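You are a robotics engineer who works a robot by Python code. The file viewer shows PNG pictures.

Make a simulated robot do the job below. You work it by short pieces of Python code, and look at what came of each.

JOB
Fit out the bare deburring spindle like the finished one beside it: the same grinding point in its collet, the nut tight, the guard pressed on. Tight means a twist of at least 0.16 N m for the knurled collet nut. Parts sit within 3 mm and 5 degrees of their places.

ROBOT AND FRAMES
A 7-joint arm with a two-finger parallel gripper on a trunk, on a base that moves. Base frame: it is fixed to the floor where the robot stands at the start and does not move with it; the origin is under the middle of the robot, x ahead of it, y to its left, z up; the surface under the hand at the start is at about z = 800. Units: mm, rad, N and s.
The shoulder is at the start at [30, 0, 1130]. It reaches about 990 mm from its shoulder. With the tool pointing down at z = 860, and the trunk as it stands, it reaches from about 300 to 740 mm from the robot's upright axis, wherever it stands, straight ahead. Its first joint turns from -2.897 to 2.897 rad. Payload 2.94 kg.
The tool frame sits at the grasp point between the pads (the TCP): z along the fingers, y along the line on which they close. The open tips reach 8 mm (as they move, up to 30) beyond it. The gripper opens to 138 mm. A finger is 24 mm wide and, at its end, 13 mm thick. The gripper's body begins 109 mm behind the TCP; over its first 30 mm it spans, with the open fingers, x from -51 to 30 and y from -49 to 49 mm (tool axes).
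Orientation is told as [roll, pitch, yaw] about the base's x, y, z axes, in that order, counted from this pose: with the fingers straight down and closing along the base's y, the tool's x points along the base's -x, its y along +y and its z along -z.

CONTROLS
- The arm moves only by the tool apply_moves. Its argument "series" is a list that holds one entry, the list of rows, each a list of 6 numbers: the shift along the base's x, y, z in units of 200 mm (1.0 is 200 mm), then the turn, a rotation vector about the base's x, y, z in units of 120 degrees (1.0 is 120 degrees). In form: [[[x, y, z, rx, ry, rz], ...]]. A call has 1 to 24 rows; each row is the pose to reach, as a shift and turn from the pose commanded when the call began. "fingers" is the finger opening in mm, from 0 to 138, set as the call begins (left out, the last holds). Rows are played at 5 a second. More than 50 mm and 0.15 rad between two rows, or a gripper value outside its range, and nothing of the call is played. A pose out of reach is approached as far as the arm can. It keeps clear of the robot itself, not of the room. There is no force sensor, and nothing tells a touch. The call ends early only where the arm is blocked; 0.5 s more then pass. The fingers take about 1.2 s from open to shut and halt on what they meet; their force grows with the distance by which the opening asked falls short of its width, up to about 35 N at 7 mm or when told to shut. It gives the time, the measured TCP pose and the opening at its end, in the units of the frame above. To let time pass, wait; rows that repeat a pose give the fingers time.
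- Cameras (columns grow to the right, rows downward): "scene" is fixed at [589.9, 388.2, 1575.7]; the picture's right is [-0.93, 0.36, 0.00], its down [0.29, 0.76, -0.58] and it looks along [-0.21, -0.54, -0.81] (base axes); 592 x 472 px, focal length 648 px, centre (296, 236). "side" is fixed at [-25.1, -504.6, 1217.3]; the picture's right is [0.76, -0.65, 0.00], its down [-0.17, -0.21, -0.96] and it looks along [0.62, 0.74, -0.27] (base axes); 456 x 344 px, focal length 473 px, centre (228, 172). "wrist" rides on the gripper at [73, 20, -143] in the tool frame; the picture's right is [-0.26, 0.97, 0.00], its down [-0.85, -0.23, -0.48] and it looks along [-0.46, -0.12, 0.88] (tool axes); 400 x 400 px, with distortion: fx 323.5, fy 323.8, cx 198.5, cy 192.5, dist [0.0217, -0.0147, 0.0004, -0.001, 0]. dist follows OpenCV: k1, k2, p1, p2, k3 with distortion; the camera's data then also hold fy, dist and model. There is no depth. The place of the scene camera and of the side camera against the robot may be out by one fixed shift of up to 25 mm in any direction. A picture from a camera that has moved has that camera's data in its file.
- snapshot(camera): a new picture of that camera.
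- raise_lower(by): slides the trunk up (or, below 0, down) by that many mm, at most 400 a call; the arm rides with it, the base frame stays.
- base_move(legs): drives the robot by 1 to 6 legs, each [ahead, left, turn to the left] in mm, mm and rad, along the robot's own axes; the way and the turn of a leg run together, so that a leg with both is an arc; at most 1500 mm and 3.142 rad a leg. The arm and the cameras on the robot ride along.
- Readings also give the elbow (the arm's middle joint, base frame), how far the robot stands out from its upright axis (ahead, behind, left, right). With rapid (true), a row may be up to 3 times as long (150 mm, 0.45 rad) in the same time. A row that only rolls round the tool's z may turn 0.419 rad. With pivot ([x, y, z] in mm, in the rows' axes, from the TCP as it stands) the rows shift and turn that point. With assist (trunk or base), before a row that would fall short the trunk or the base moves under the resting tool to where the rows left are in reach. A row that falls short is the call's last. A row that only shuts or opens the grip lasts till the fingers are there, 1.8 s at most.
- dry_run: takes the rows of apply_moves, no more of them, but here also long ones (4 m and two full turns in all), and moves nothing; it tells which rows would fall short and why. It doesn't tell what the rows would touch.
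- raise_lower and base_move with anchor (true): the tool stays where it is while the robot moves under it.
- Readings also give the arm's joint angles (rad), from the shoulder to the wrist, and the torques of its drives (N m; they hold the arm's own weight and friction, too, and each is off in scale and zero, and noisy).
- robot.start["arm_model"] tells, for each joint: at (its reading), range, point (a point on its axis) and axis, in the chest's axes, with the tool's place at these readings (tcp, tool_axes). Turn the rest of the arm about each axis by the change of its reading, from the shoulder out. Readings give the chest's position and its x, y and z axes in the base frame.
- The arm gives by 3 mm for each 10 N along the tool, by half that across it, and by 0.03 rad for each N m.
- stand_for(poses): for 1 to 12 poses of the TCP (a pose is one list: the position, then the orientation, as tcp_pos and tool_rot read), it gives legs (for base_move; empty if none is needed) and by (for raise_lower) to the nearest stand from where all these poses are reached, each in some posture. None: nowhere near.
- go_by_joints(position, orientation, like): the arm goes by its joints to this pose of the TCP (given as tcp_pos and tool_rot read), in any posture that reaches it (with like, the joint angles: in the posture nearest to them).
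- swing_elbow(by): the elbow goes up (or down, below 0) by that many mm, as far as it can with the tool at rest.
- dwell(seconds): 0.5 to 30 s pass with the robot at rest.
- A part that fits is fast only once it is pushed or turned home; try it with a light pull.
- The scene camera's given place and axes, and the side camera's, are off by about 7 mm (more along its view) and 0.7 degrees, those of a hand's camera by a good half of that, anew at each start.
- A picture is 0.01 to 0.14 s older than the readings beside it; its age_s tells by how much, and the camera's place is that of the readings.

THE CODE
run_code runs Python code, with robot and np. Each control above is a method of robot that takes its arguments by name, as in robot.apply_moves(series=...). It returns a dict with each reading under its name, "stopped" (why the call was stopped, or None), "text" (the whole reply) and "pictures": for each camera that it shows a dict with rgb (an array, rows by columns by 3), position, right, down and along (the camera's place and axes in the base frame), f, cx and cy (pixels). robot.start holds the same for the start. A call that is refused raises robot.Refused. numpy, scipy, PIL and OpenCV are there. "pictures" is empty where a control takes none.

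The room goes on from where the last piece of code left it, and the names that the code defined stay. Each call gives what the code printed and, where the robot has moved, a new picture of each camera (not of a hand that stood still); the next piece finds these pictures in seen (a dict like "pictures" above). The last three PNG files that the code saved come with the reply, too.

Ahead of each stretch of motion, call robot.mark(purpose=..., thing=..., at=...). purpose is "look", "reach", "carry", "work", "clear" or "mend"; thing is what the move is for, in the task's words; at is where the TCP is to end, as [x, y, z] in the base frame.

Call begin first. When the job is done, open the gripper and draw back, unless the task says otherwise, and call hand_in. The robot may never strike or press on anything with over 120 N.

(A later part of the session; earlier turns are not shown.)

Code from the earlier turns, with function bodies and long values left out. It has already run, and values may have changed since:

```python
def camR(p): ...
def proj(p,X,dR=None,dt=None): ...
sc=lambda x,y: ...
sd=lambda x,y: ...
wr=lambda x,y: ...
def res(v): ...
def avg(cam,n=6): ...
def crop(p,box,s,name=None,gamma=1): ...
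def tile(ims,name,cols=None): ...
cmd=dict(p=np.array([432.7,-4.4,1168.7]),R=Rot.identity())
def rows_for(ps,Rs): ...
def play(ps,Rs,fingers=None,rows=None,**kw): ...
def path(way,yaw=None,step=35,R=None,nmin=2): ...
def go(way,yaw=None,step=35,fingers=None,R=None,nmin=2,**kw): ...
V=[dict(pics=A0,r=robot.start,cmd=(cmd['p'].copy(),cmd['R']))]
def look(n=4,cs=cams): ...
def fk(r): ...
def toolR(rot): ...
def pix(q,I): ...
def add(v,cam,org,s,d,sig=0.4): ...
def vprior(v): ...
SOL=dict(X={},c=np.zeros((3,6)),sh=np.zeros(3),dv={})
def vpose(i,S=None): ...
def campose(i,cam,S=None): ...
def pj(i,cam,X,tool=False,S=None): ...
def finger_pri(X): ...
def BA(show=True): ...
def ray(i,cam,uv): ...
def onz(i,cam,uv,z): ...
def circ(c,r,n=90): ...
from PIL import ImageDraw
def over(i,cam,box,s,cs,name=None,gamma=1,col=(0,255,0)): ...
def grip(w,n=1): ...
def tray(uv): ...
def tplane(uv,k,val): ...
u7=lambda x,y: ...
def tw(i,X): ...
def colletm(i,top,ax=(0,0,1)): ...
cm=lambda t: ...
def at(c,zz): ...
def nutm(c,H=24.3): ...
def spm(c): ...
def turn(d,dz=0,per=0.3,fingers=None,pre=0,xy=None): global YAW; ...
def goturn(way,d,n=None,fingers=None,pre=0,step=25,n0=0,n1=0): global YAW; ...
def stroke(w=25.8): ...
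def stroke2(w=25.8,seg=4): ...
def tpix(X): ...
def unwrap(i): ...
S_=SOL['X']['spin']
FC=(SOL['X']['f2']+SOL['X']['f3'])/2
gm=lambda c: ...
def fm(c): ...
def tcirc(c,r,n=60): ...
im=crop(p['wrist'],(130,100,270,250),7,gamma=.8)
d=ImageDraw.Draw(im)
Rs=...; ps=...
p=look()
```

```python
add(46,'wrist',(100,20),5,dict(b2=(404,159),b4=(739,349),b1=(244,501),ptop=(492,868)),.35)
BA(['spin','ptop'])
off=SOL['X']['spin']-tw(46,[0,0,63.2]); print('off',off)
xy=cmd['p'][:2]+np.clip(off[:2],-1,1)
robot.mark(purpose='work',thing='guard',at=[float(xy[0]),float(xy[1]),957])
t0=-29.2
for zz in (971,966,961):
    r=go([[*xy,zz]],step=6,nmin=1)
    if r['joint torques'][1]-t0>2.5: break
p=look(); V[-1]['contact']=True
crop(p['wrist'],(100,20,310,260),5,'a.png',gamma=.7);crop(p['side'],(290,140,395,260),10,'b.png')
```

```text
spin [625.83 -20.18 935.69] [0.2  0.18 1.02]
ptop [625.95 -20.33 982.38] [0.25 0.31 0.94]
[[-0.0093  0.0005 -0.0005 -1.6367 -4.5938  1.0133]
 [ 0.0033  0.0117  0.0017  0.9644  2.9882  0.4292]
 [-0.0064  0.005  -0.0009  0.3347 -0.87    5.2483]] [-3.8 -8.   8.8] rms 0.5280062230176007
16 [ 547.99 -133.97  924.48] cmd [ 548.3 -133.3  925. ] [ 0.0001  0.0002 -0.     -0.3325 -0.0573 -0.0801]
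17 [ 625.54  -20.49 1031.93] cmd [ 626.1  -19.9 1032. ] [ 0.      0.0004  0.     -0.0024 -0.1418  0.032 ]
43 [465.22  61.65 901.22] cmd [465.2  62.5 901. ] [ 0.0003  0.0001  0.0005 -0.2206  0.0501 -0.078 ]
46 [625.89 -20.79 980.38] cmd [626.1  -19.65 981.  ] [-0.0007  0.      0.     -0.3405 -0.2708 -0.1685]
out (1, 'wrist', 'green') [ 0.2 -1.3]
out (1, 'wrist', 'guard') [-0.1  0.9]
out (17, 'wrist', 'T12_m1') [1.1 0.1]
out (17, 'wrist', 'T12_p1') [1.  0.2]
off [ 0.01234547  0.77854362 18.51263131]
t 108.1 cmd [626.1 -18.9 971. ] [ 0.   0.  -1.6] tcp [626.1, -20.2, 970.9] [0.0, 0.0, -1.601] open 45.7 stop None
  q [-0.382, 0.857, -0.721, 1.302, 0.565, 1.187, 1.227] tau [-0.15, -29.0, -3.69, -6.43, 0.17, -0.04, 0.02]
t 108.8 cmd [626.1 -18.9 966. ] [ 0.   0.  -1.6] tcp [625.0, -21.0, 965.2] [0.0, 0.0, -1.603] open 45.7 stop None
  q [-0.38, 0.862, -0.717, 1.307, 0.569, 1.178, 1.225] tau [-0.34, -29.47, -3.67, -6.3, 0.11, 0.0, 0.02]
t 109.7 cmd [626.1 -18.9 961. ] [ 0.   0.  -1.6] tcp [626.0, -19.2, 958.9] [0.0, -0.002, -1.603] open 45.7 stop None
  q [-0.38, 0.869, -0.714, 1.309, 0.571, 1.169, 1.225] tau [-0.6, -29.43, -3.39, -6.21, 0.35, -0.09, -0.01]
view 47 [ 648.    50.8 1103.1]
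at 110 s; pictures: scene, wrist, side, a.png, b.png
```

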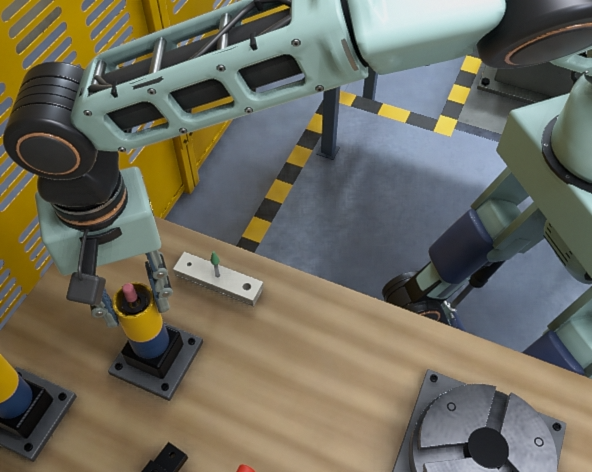

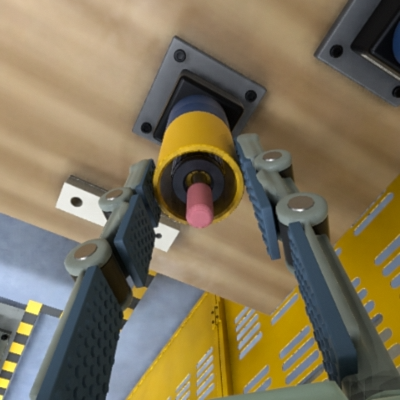

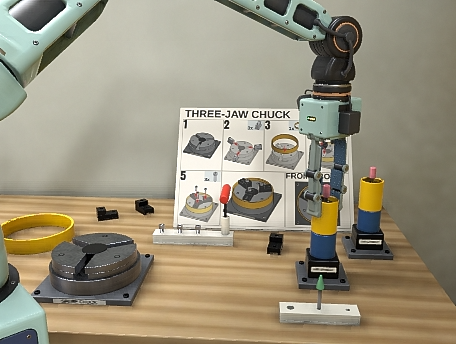

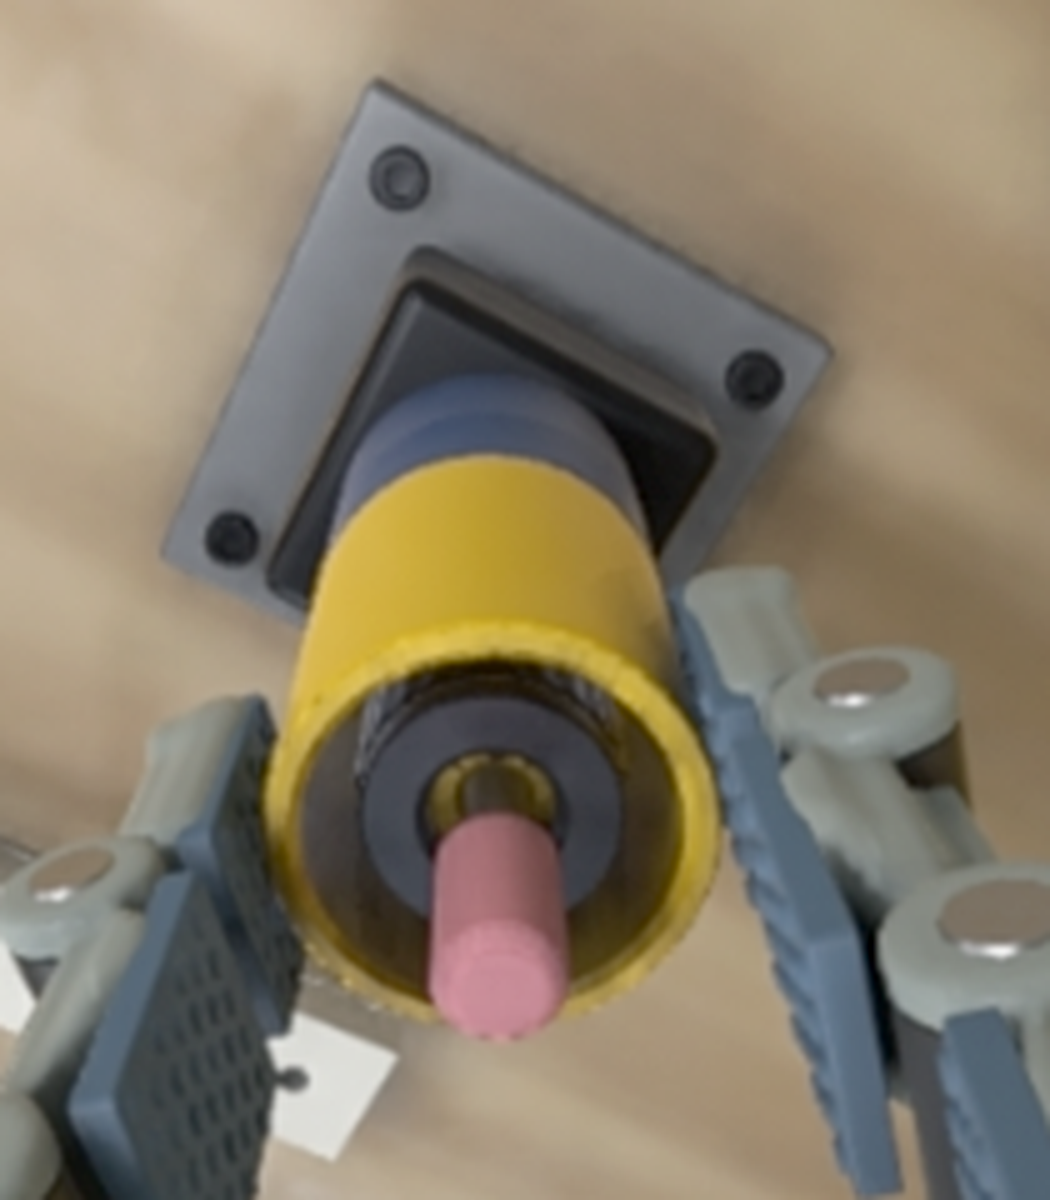

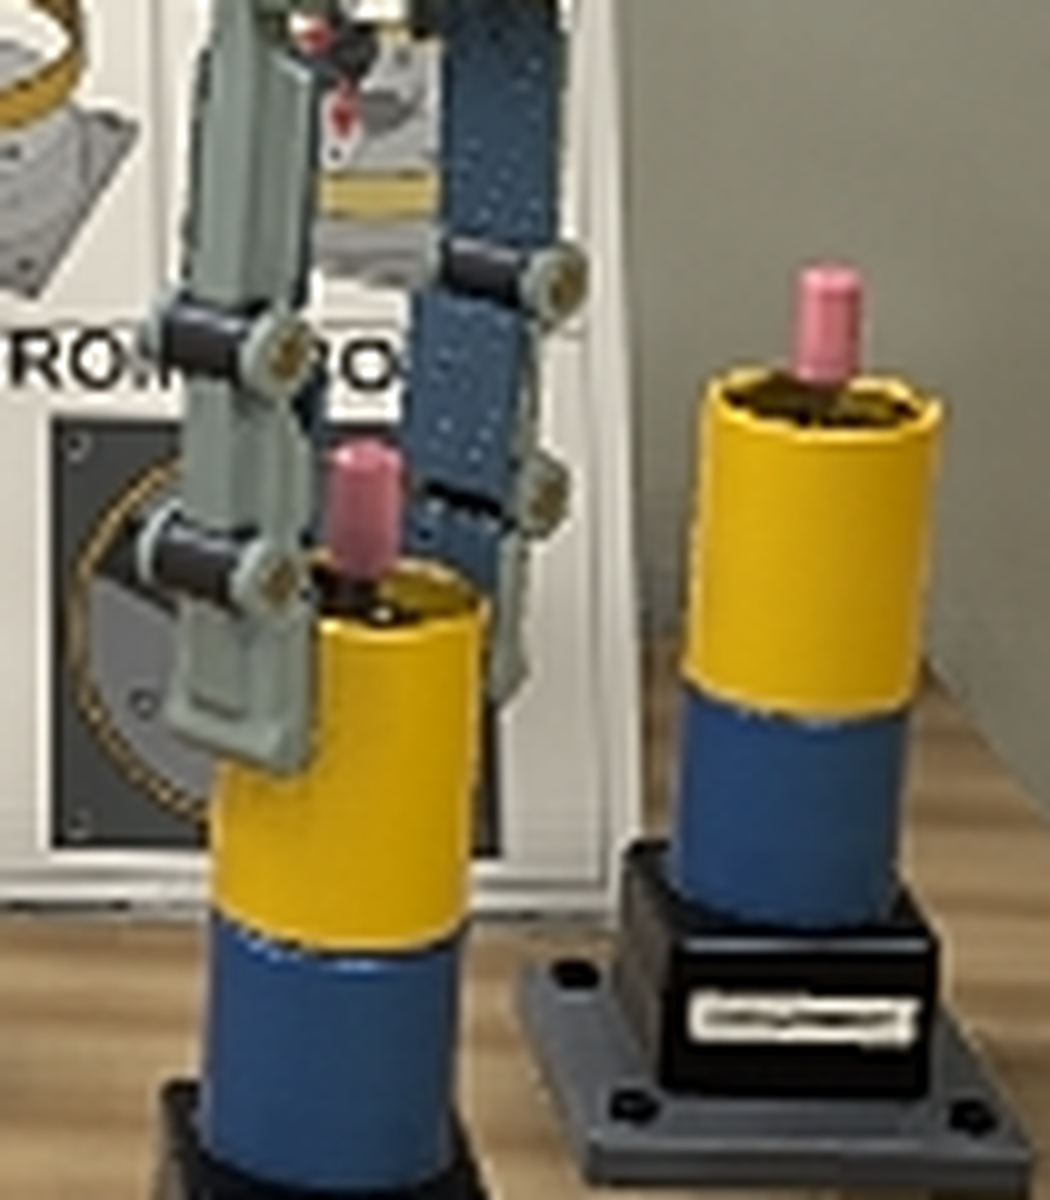

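```python
robot.mark(purpose='work',thing='guard',at=[626.1,-19.1,953])
n=len(V)-1
r=go([[626.1,-19.1,958.5]],step=2,fingers=37)
look(cs=['wrist','side']); V[-1]['contact']=True
for zz in (956,953.5):
    r=go([[626.1,-19.1,zz]],step=3,nmin=1); print(fk(r)[0])
    look(cs=['wrist','side']); V[-1]['contact']=True
tile([crop(v['pics']['wrist'],(140,80,260,240),4,gamma=.7) for v in V[n:]],'a.png');tile([crop(v['pics']['side'],(300,165,350,250),9) for v in V[n:]],'b.png')
```

```text
t 110.3 cmd [626.1 -19.1 958.5] [ 0.   0.  -1.6] tcp [626.4, -21.1, 959.4] [0.002, -0.002, -1.601] open 45.7 stop None
  q [-0.38, 0.869, -0.714, 1.312, 0.572, 1.164, 1.223] tau [-0.26, -26.19, -2.82, -6.22, 0.4, -0.07, 0.06]
view 48 [ 648.2   52.2 1101.6]
t 110.9 cmd [626.1 -19.1 956. ] [ 0.   0.  -1.6] tcp [626.4, -21.1, 959.4] [0.002, -0.002, -1.601] open 45.7 stop None
  q [-0.379, 0.871, -0.712, 1.311, 0.572, 1.164, 1.223] tau [0.03, -21.96, -2.22, -4.73, 0.21, -0.38, 0.03]
[626.27076288 -19.60570894 959.17312959]
view 49 [ 648.2   52.1 1101.6]
t 111.4 cmd [626.1 -19.1 953.5] [ 0.   0.  -1.6] tcp [626.4, -21.1, 959.4] [0.002, -0.002, -1.601] open 45.7 stop None
  q [-0.377, 0.871, -0.712, 1.309, 0.572, 1.166, 1.223] tau [0.12, -20.34, -1.74, -3.18, 0.2, -0.57, 0.0]
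[626.49082952 -20.36655027 959.73990005]
view 50 [ 648.2   52.1 1101.6]
at 111 s; pictures: scene, wrist, side, a.png, b.png
```

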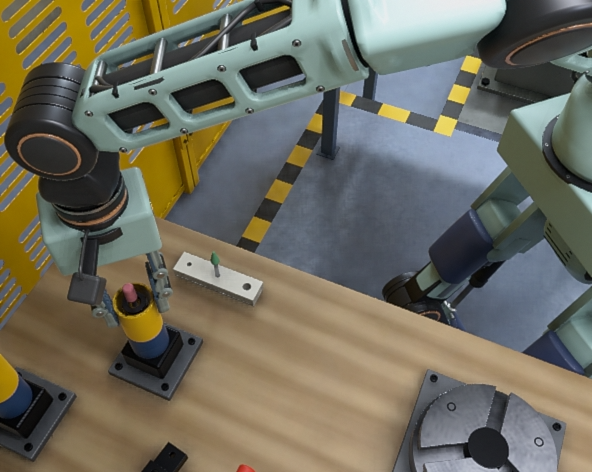

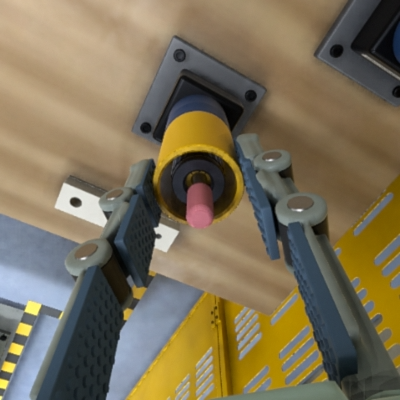

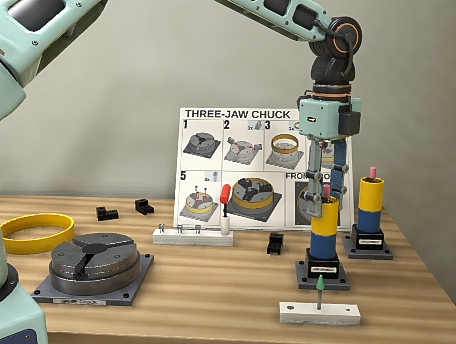

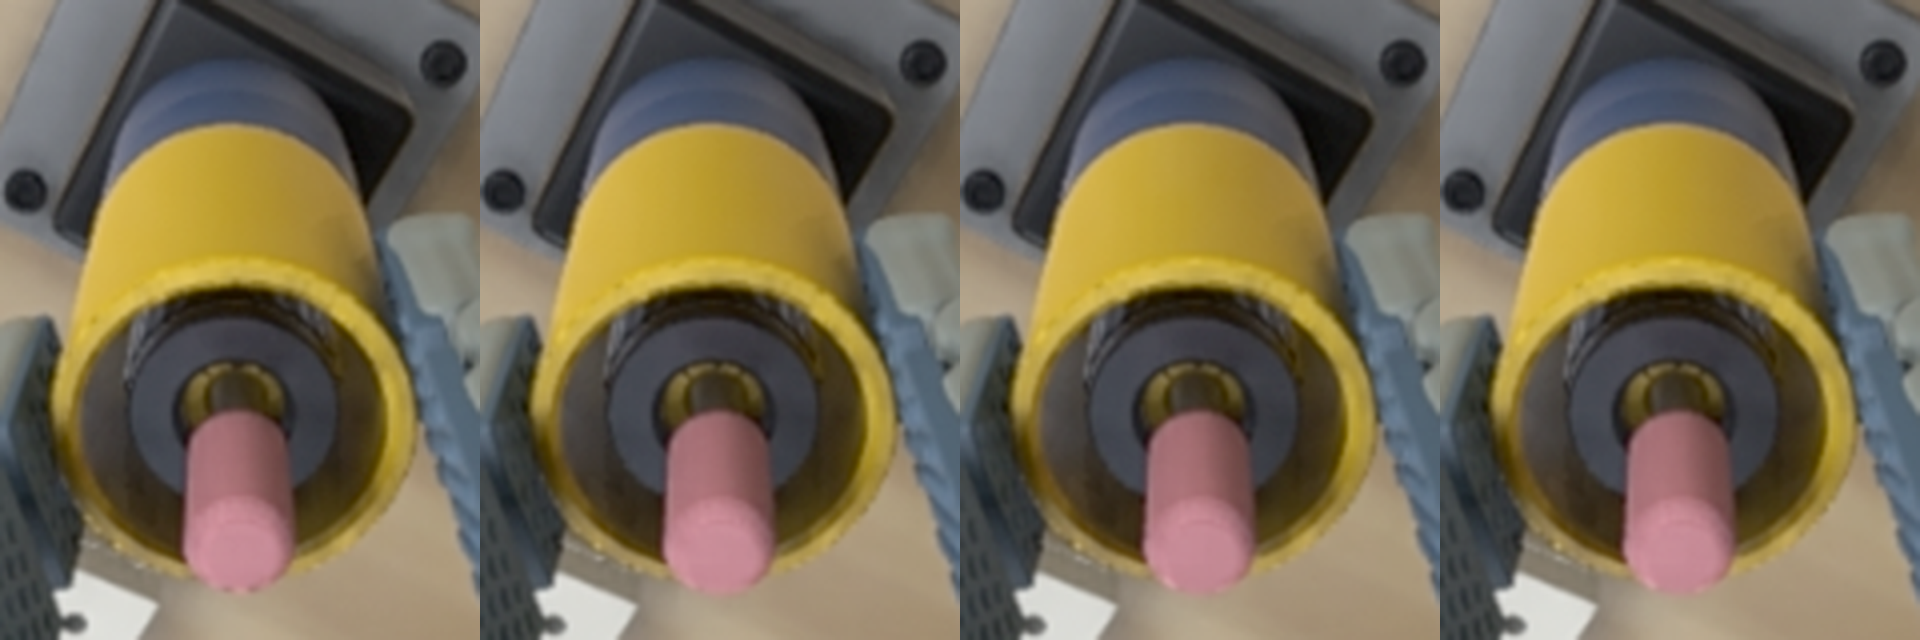

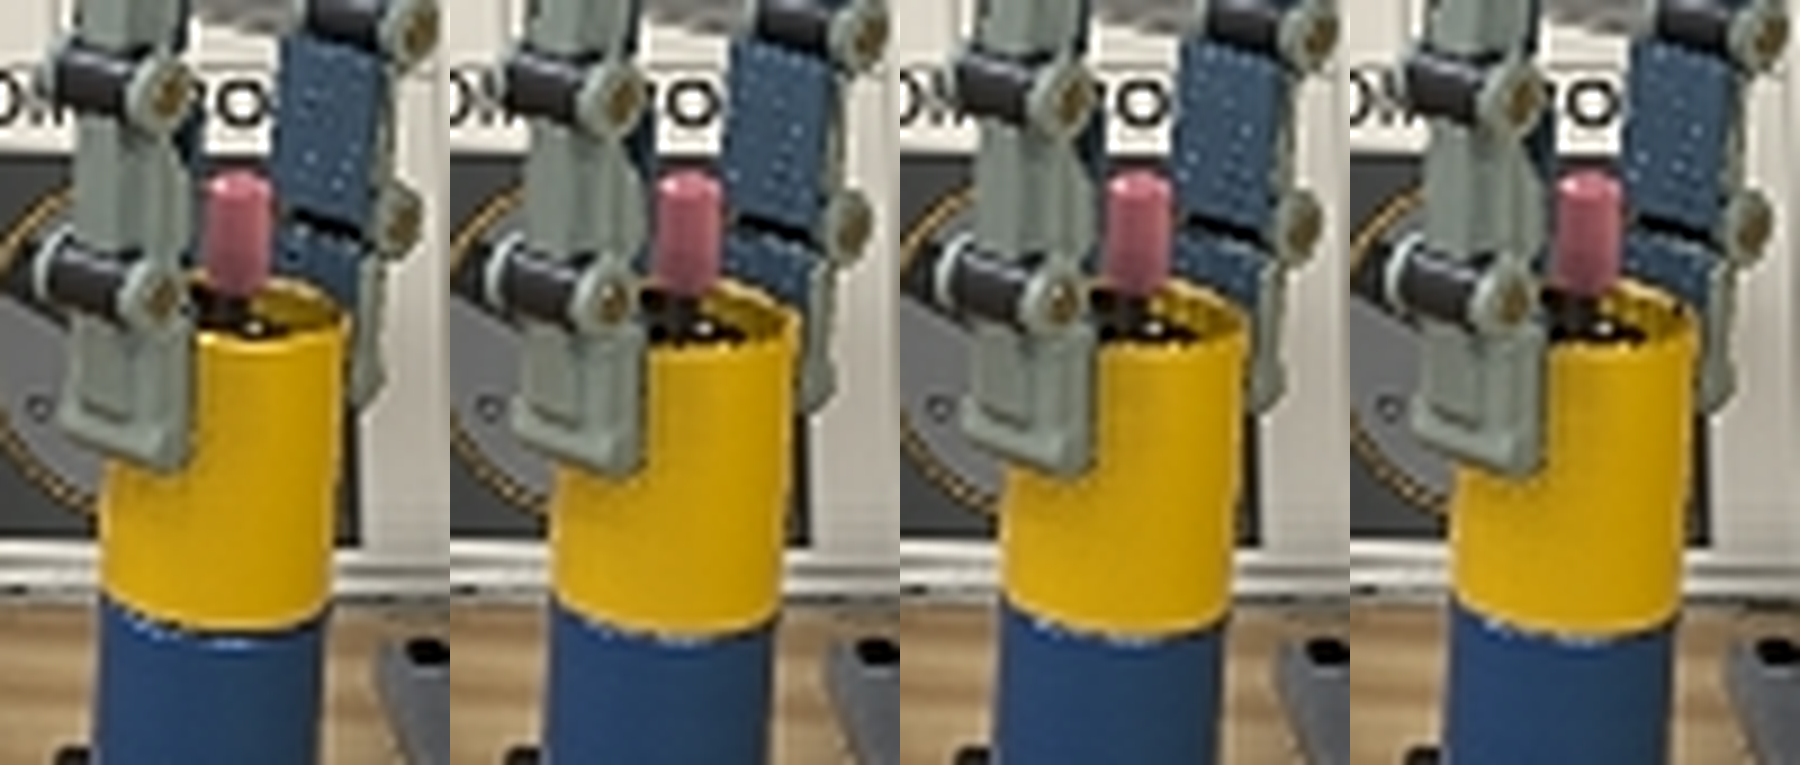

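```python
robot.mark(purpose='work',thing='guard',at=[626.1,-19.1,961.2])
n=len(V)-1
r=go([[626.1,-19.1,961.2]],step=4); print(fk(r)[0])
look(); V[-1]['contact']=True
tile([crop(v['pics']['wrist'],(140,80,260,240),5,gamma=.7) for v in [V[47]]+V[n:]],'a.png');tile([crop(v['pics']['side'],(300,165,350,250),10) for v in [V[47]]+V[n:]],'b.png')
for v in [V[47]]+V[n:]:
    g=v['pics']['side']['rgb'].astype(float); print(g[231:239,320:327,0].mean(1).round(0))
```

```text
t 112.2 cmd [626.1 -19.1 961.2] [ 0.   0.  -1.6] tcp [626.4, -21.1, 959.4] [0.002, -0.002, -1.601] open 45.7 stop None
  q [-0.389, 0.873, -0.733, 1.312, 0.586, 1.171, 1.215] tau [-1.04, -30.74, -3.66, -6.54, 0.28, 0.11, 0.05]
[626.06953082 -20.52203493 961.66990026]
view 51 [ 648.4   52.1 1101.6]
[198. 199. 200. 181.  48.  76.  33.  38.]
[199. 199. 197. 196. 133.  73.  33.  38.]
[197. 198. 196. 195. 133.  74.  34.  38.]
at 112 s; pictures: scene, wrist, side, a.png, b.png
```

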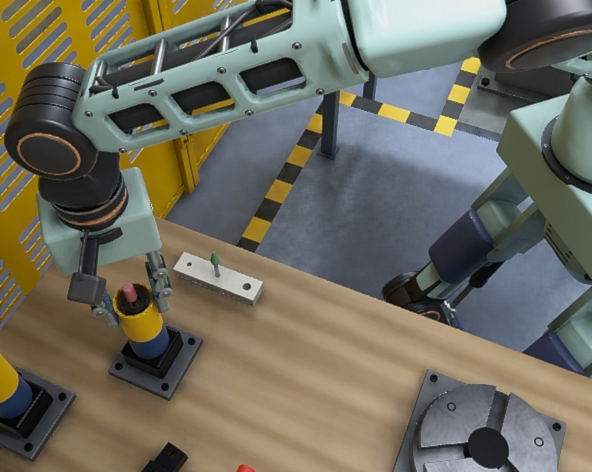

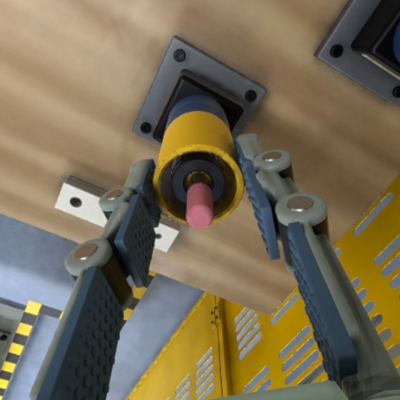

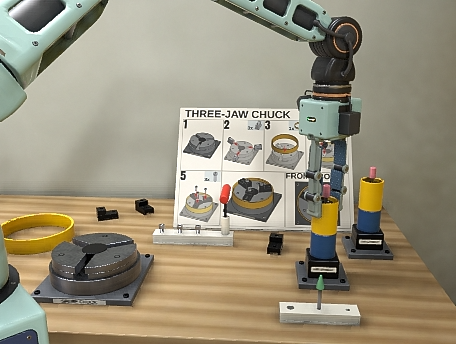

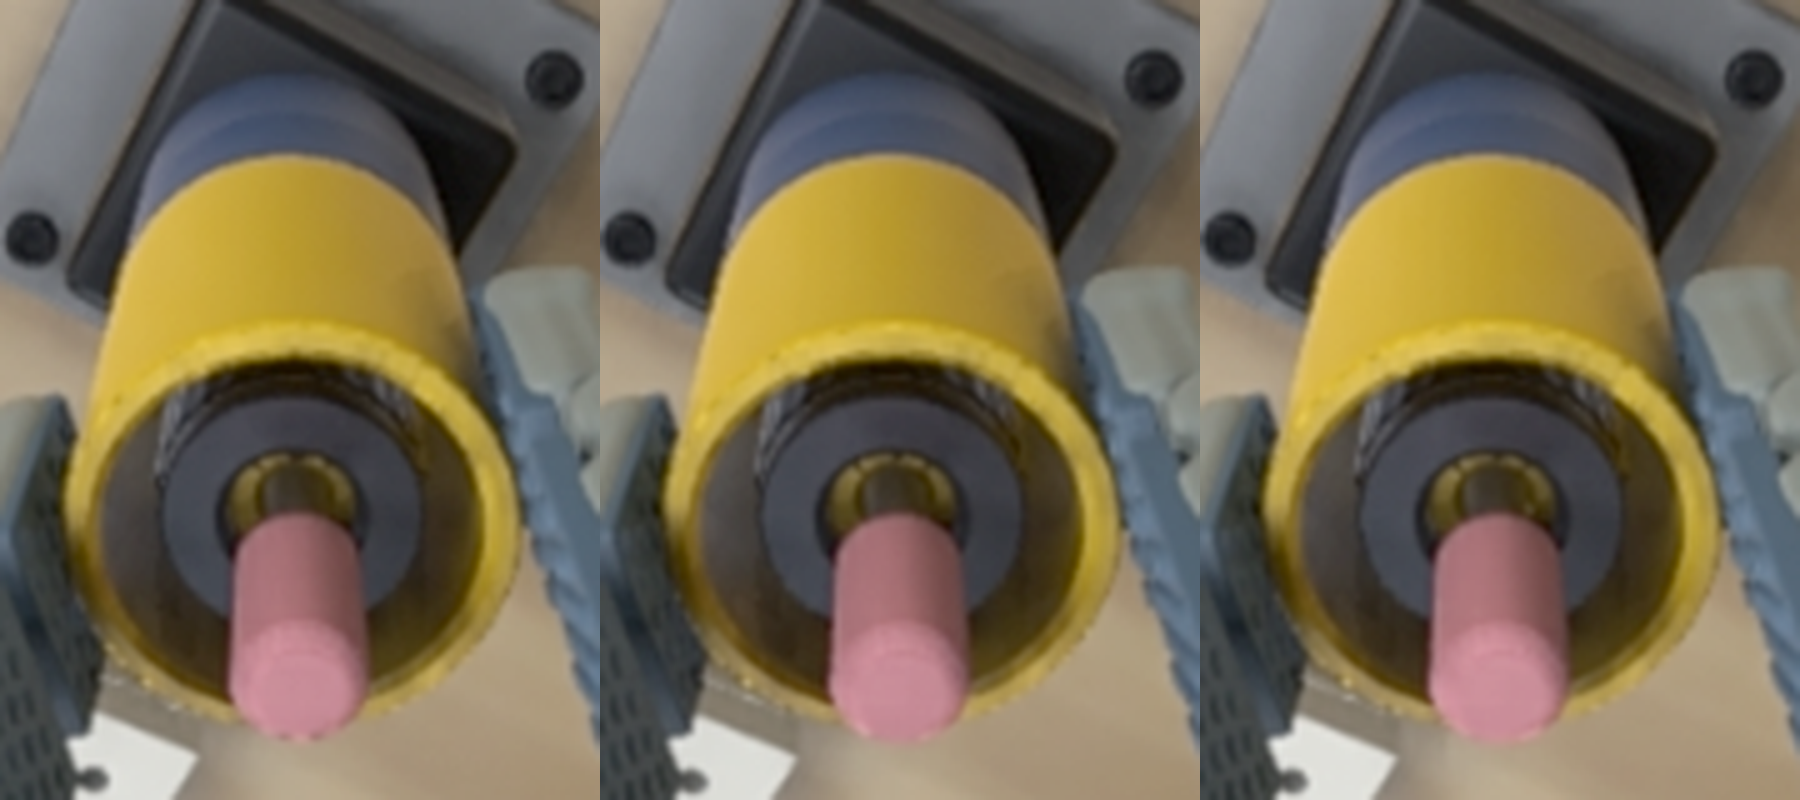

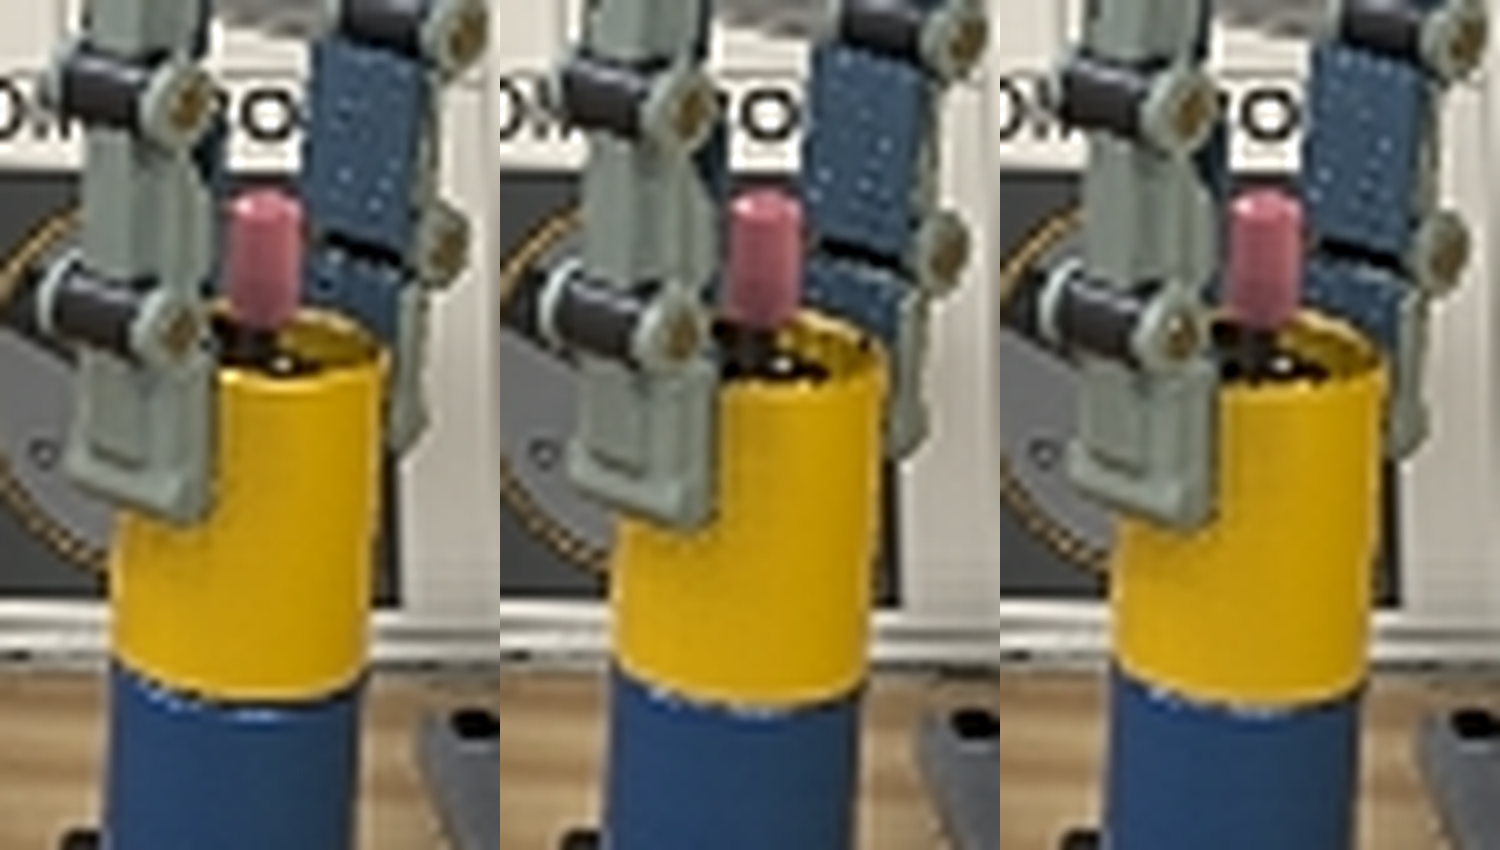

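```python
robot.mark(purpose='clear',thing='guard',at=[530,-15,1100])
r=goturn([[626.1,-19.1,995],[620,-19,1035],[580,-17,1080],[530,-15,1100]],0.7,n=11,fingers=90,pre=2,n0=3)
p=look()
i=len(V)-1
def fm(c): return [circ(at(c,954.3),22.7,50),circ(at(c,981.5),6,20),circ(at(c,895.8),22.7,50)]
crop(p['wrist'],(0,0,400,400),3,'a.png',gamma=.8)
tile([over(i,'side',(295,155,400,295),8,fm(S_)+fm(FC),col=(255,0,0)),crop(p['side'],(295,155,400,295),8)],'b.png');crop(p['scene'],(0,230,320,472),4,'c.png')
```

```text
t 115.9 cmd [ 530.  -15. 1100.] [ 0.   0.  -0.9] tcp [530.3, -14.8, 1098.4] [0.0, 0.003, -0.898] open 89.5 stop None
  q [-0.499, 0.438, -0.723, 1.55, 0.302, 1.269, 0.63] tau [0.05, -20.41, -1.88, -7.53, 0.19, 0.12, 0.1]
  fk [ 529.52  -15.95 1100.36] ["joints allow a turn about the tool's z of: [2.967, -3.84]"]
view 52 [ 500.8   53.4 1242. ]
at 116 s; pictures: scene, wrist, side, a.png, b.png, c.png
```

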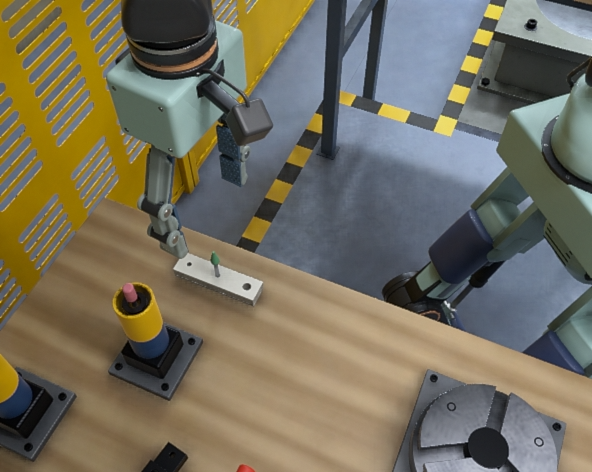

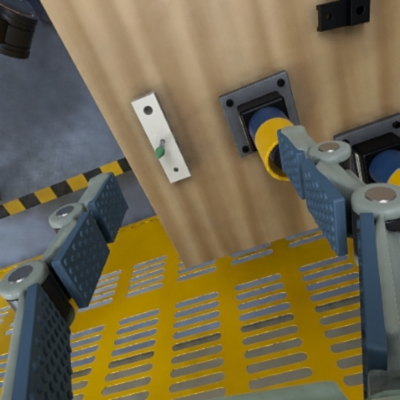

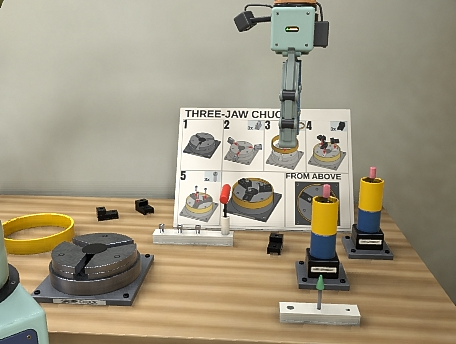

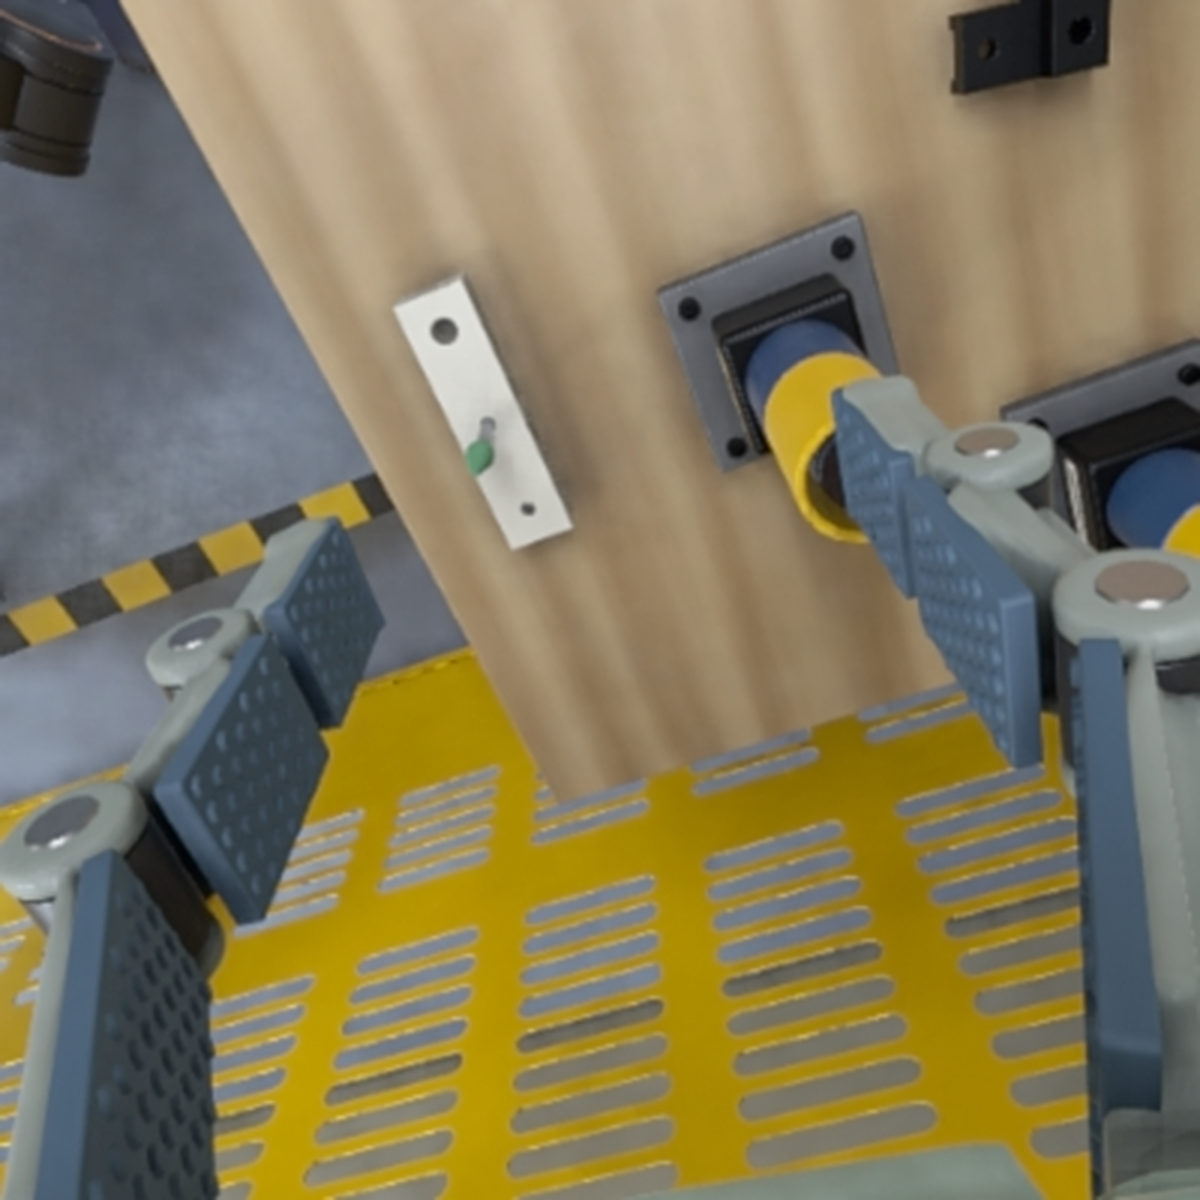

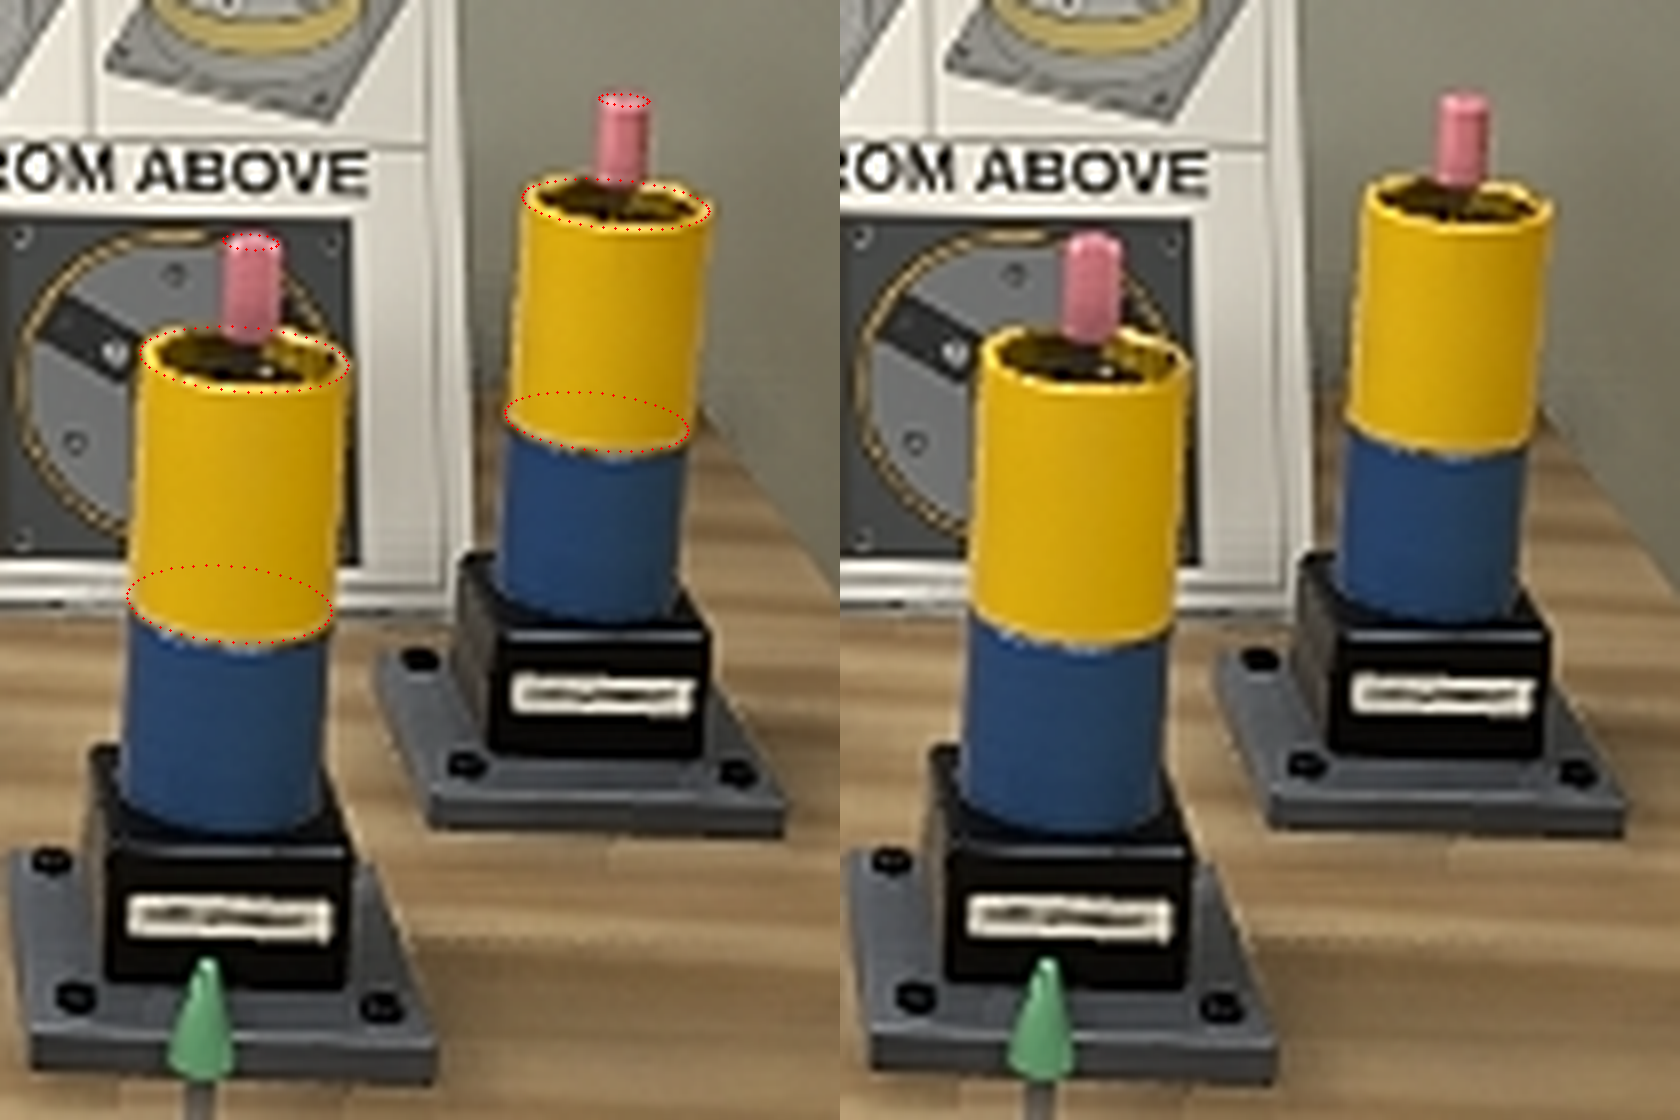

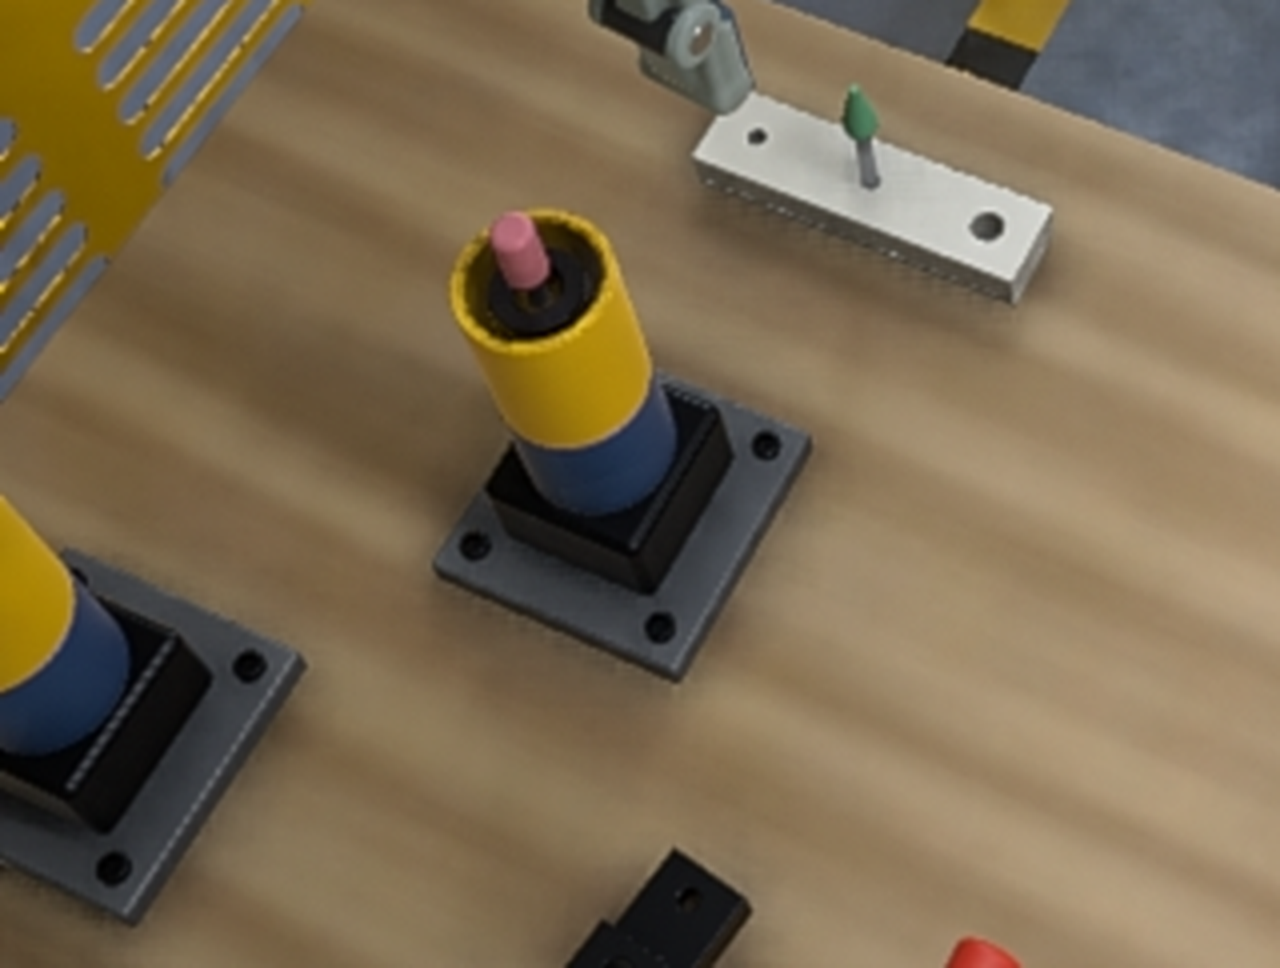

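Request:
hand_in()

```text
Handed in.
```

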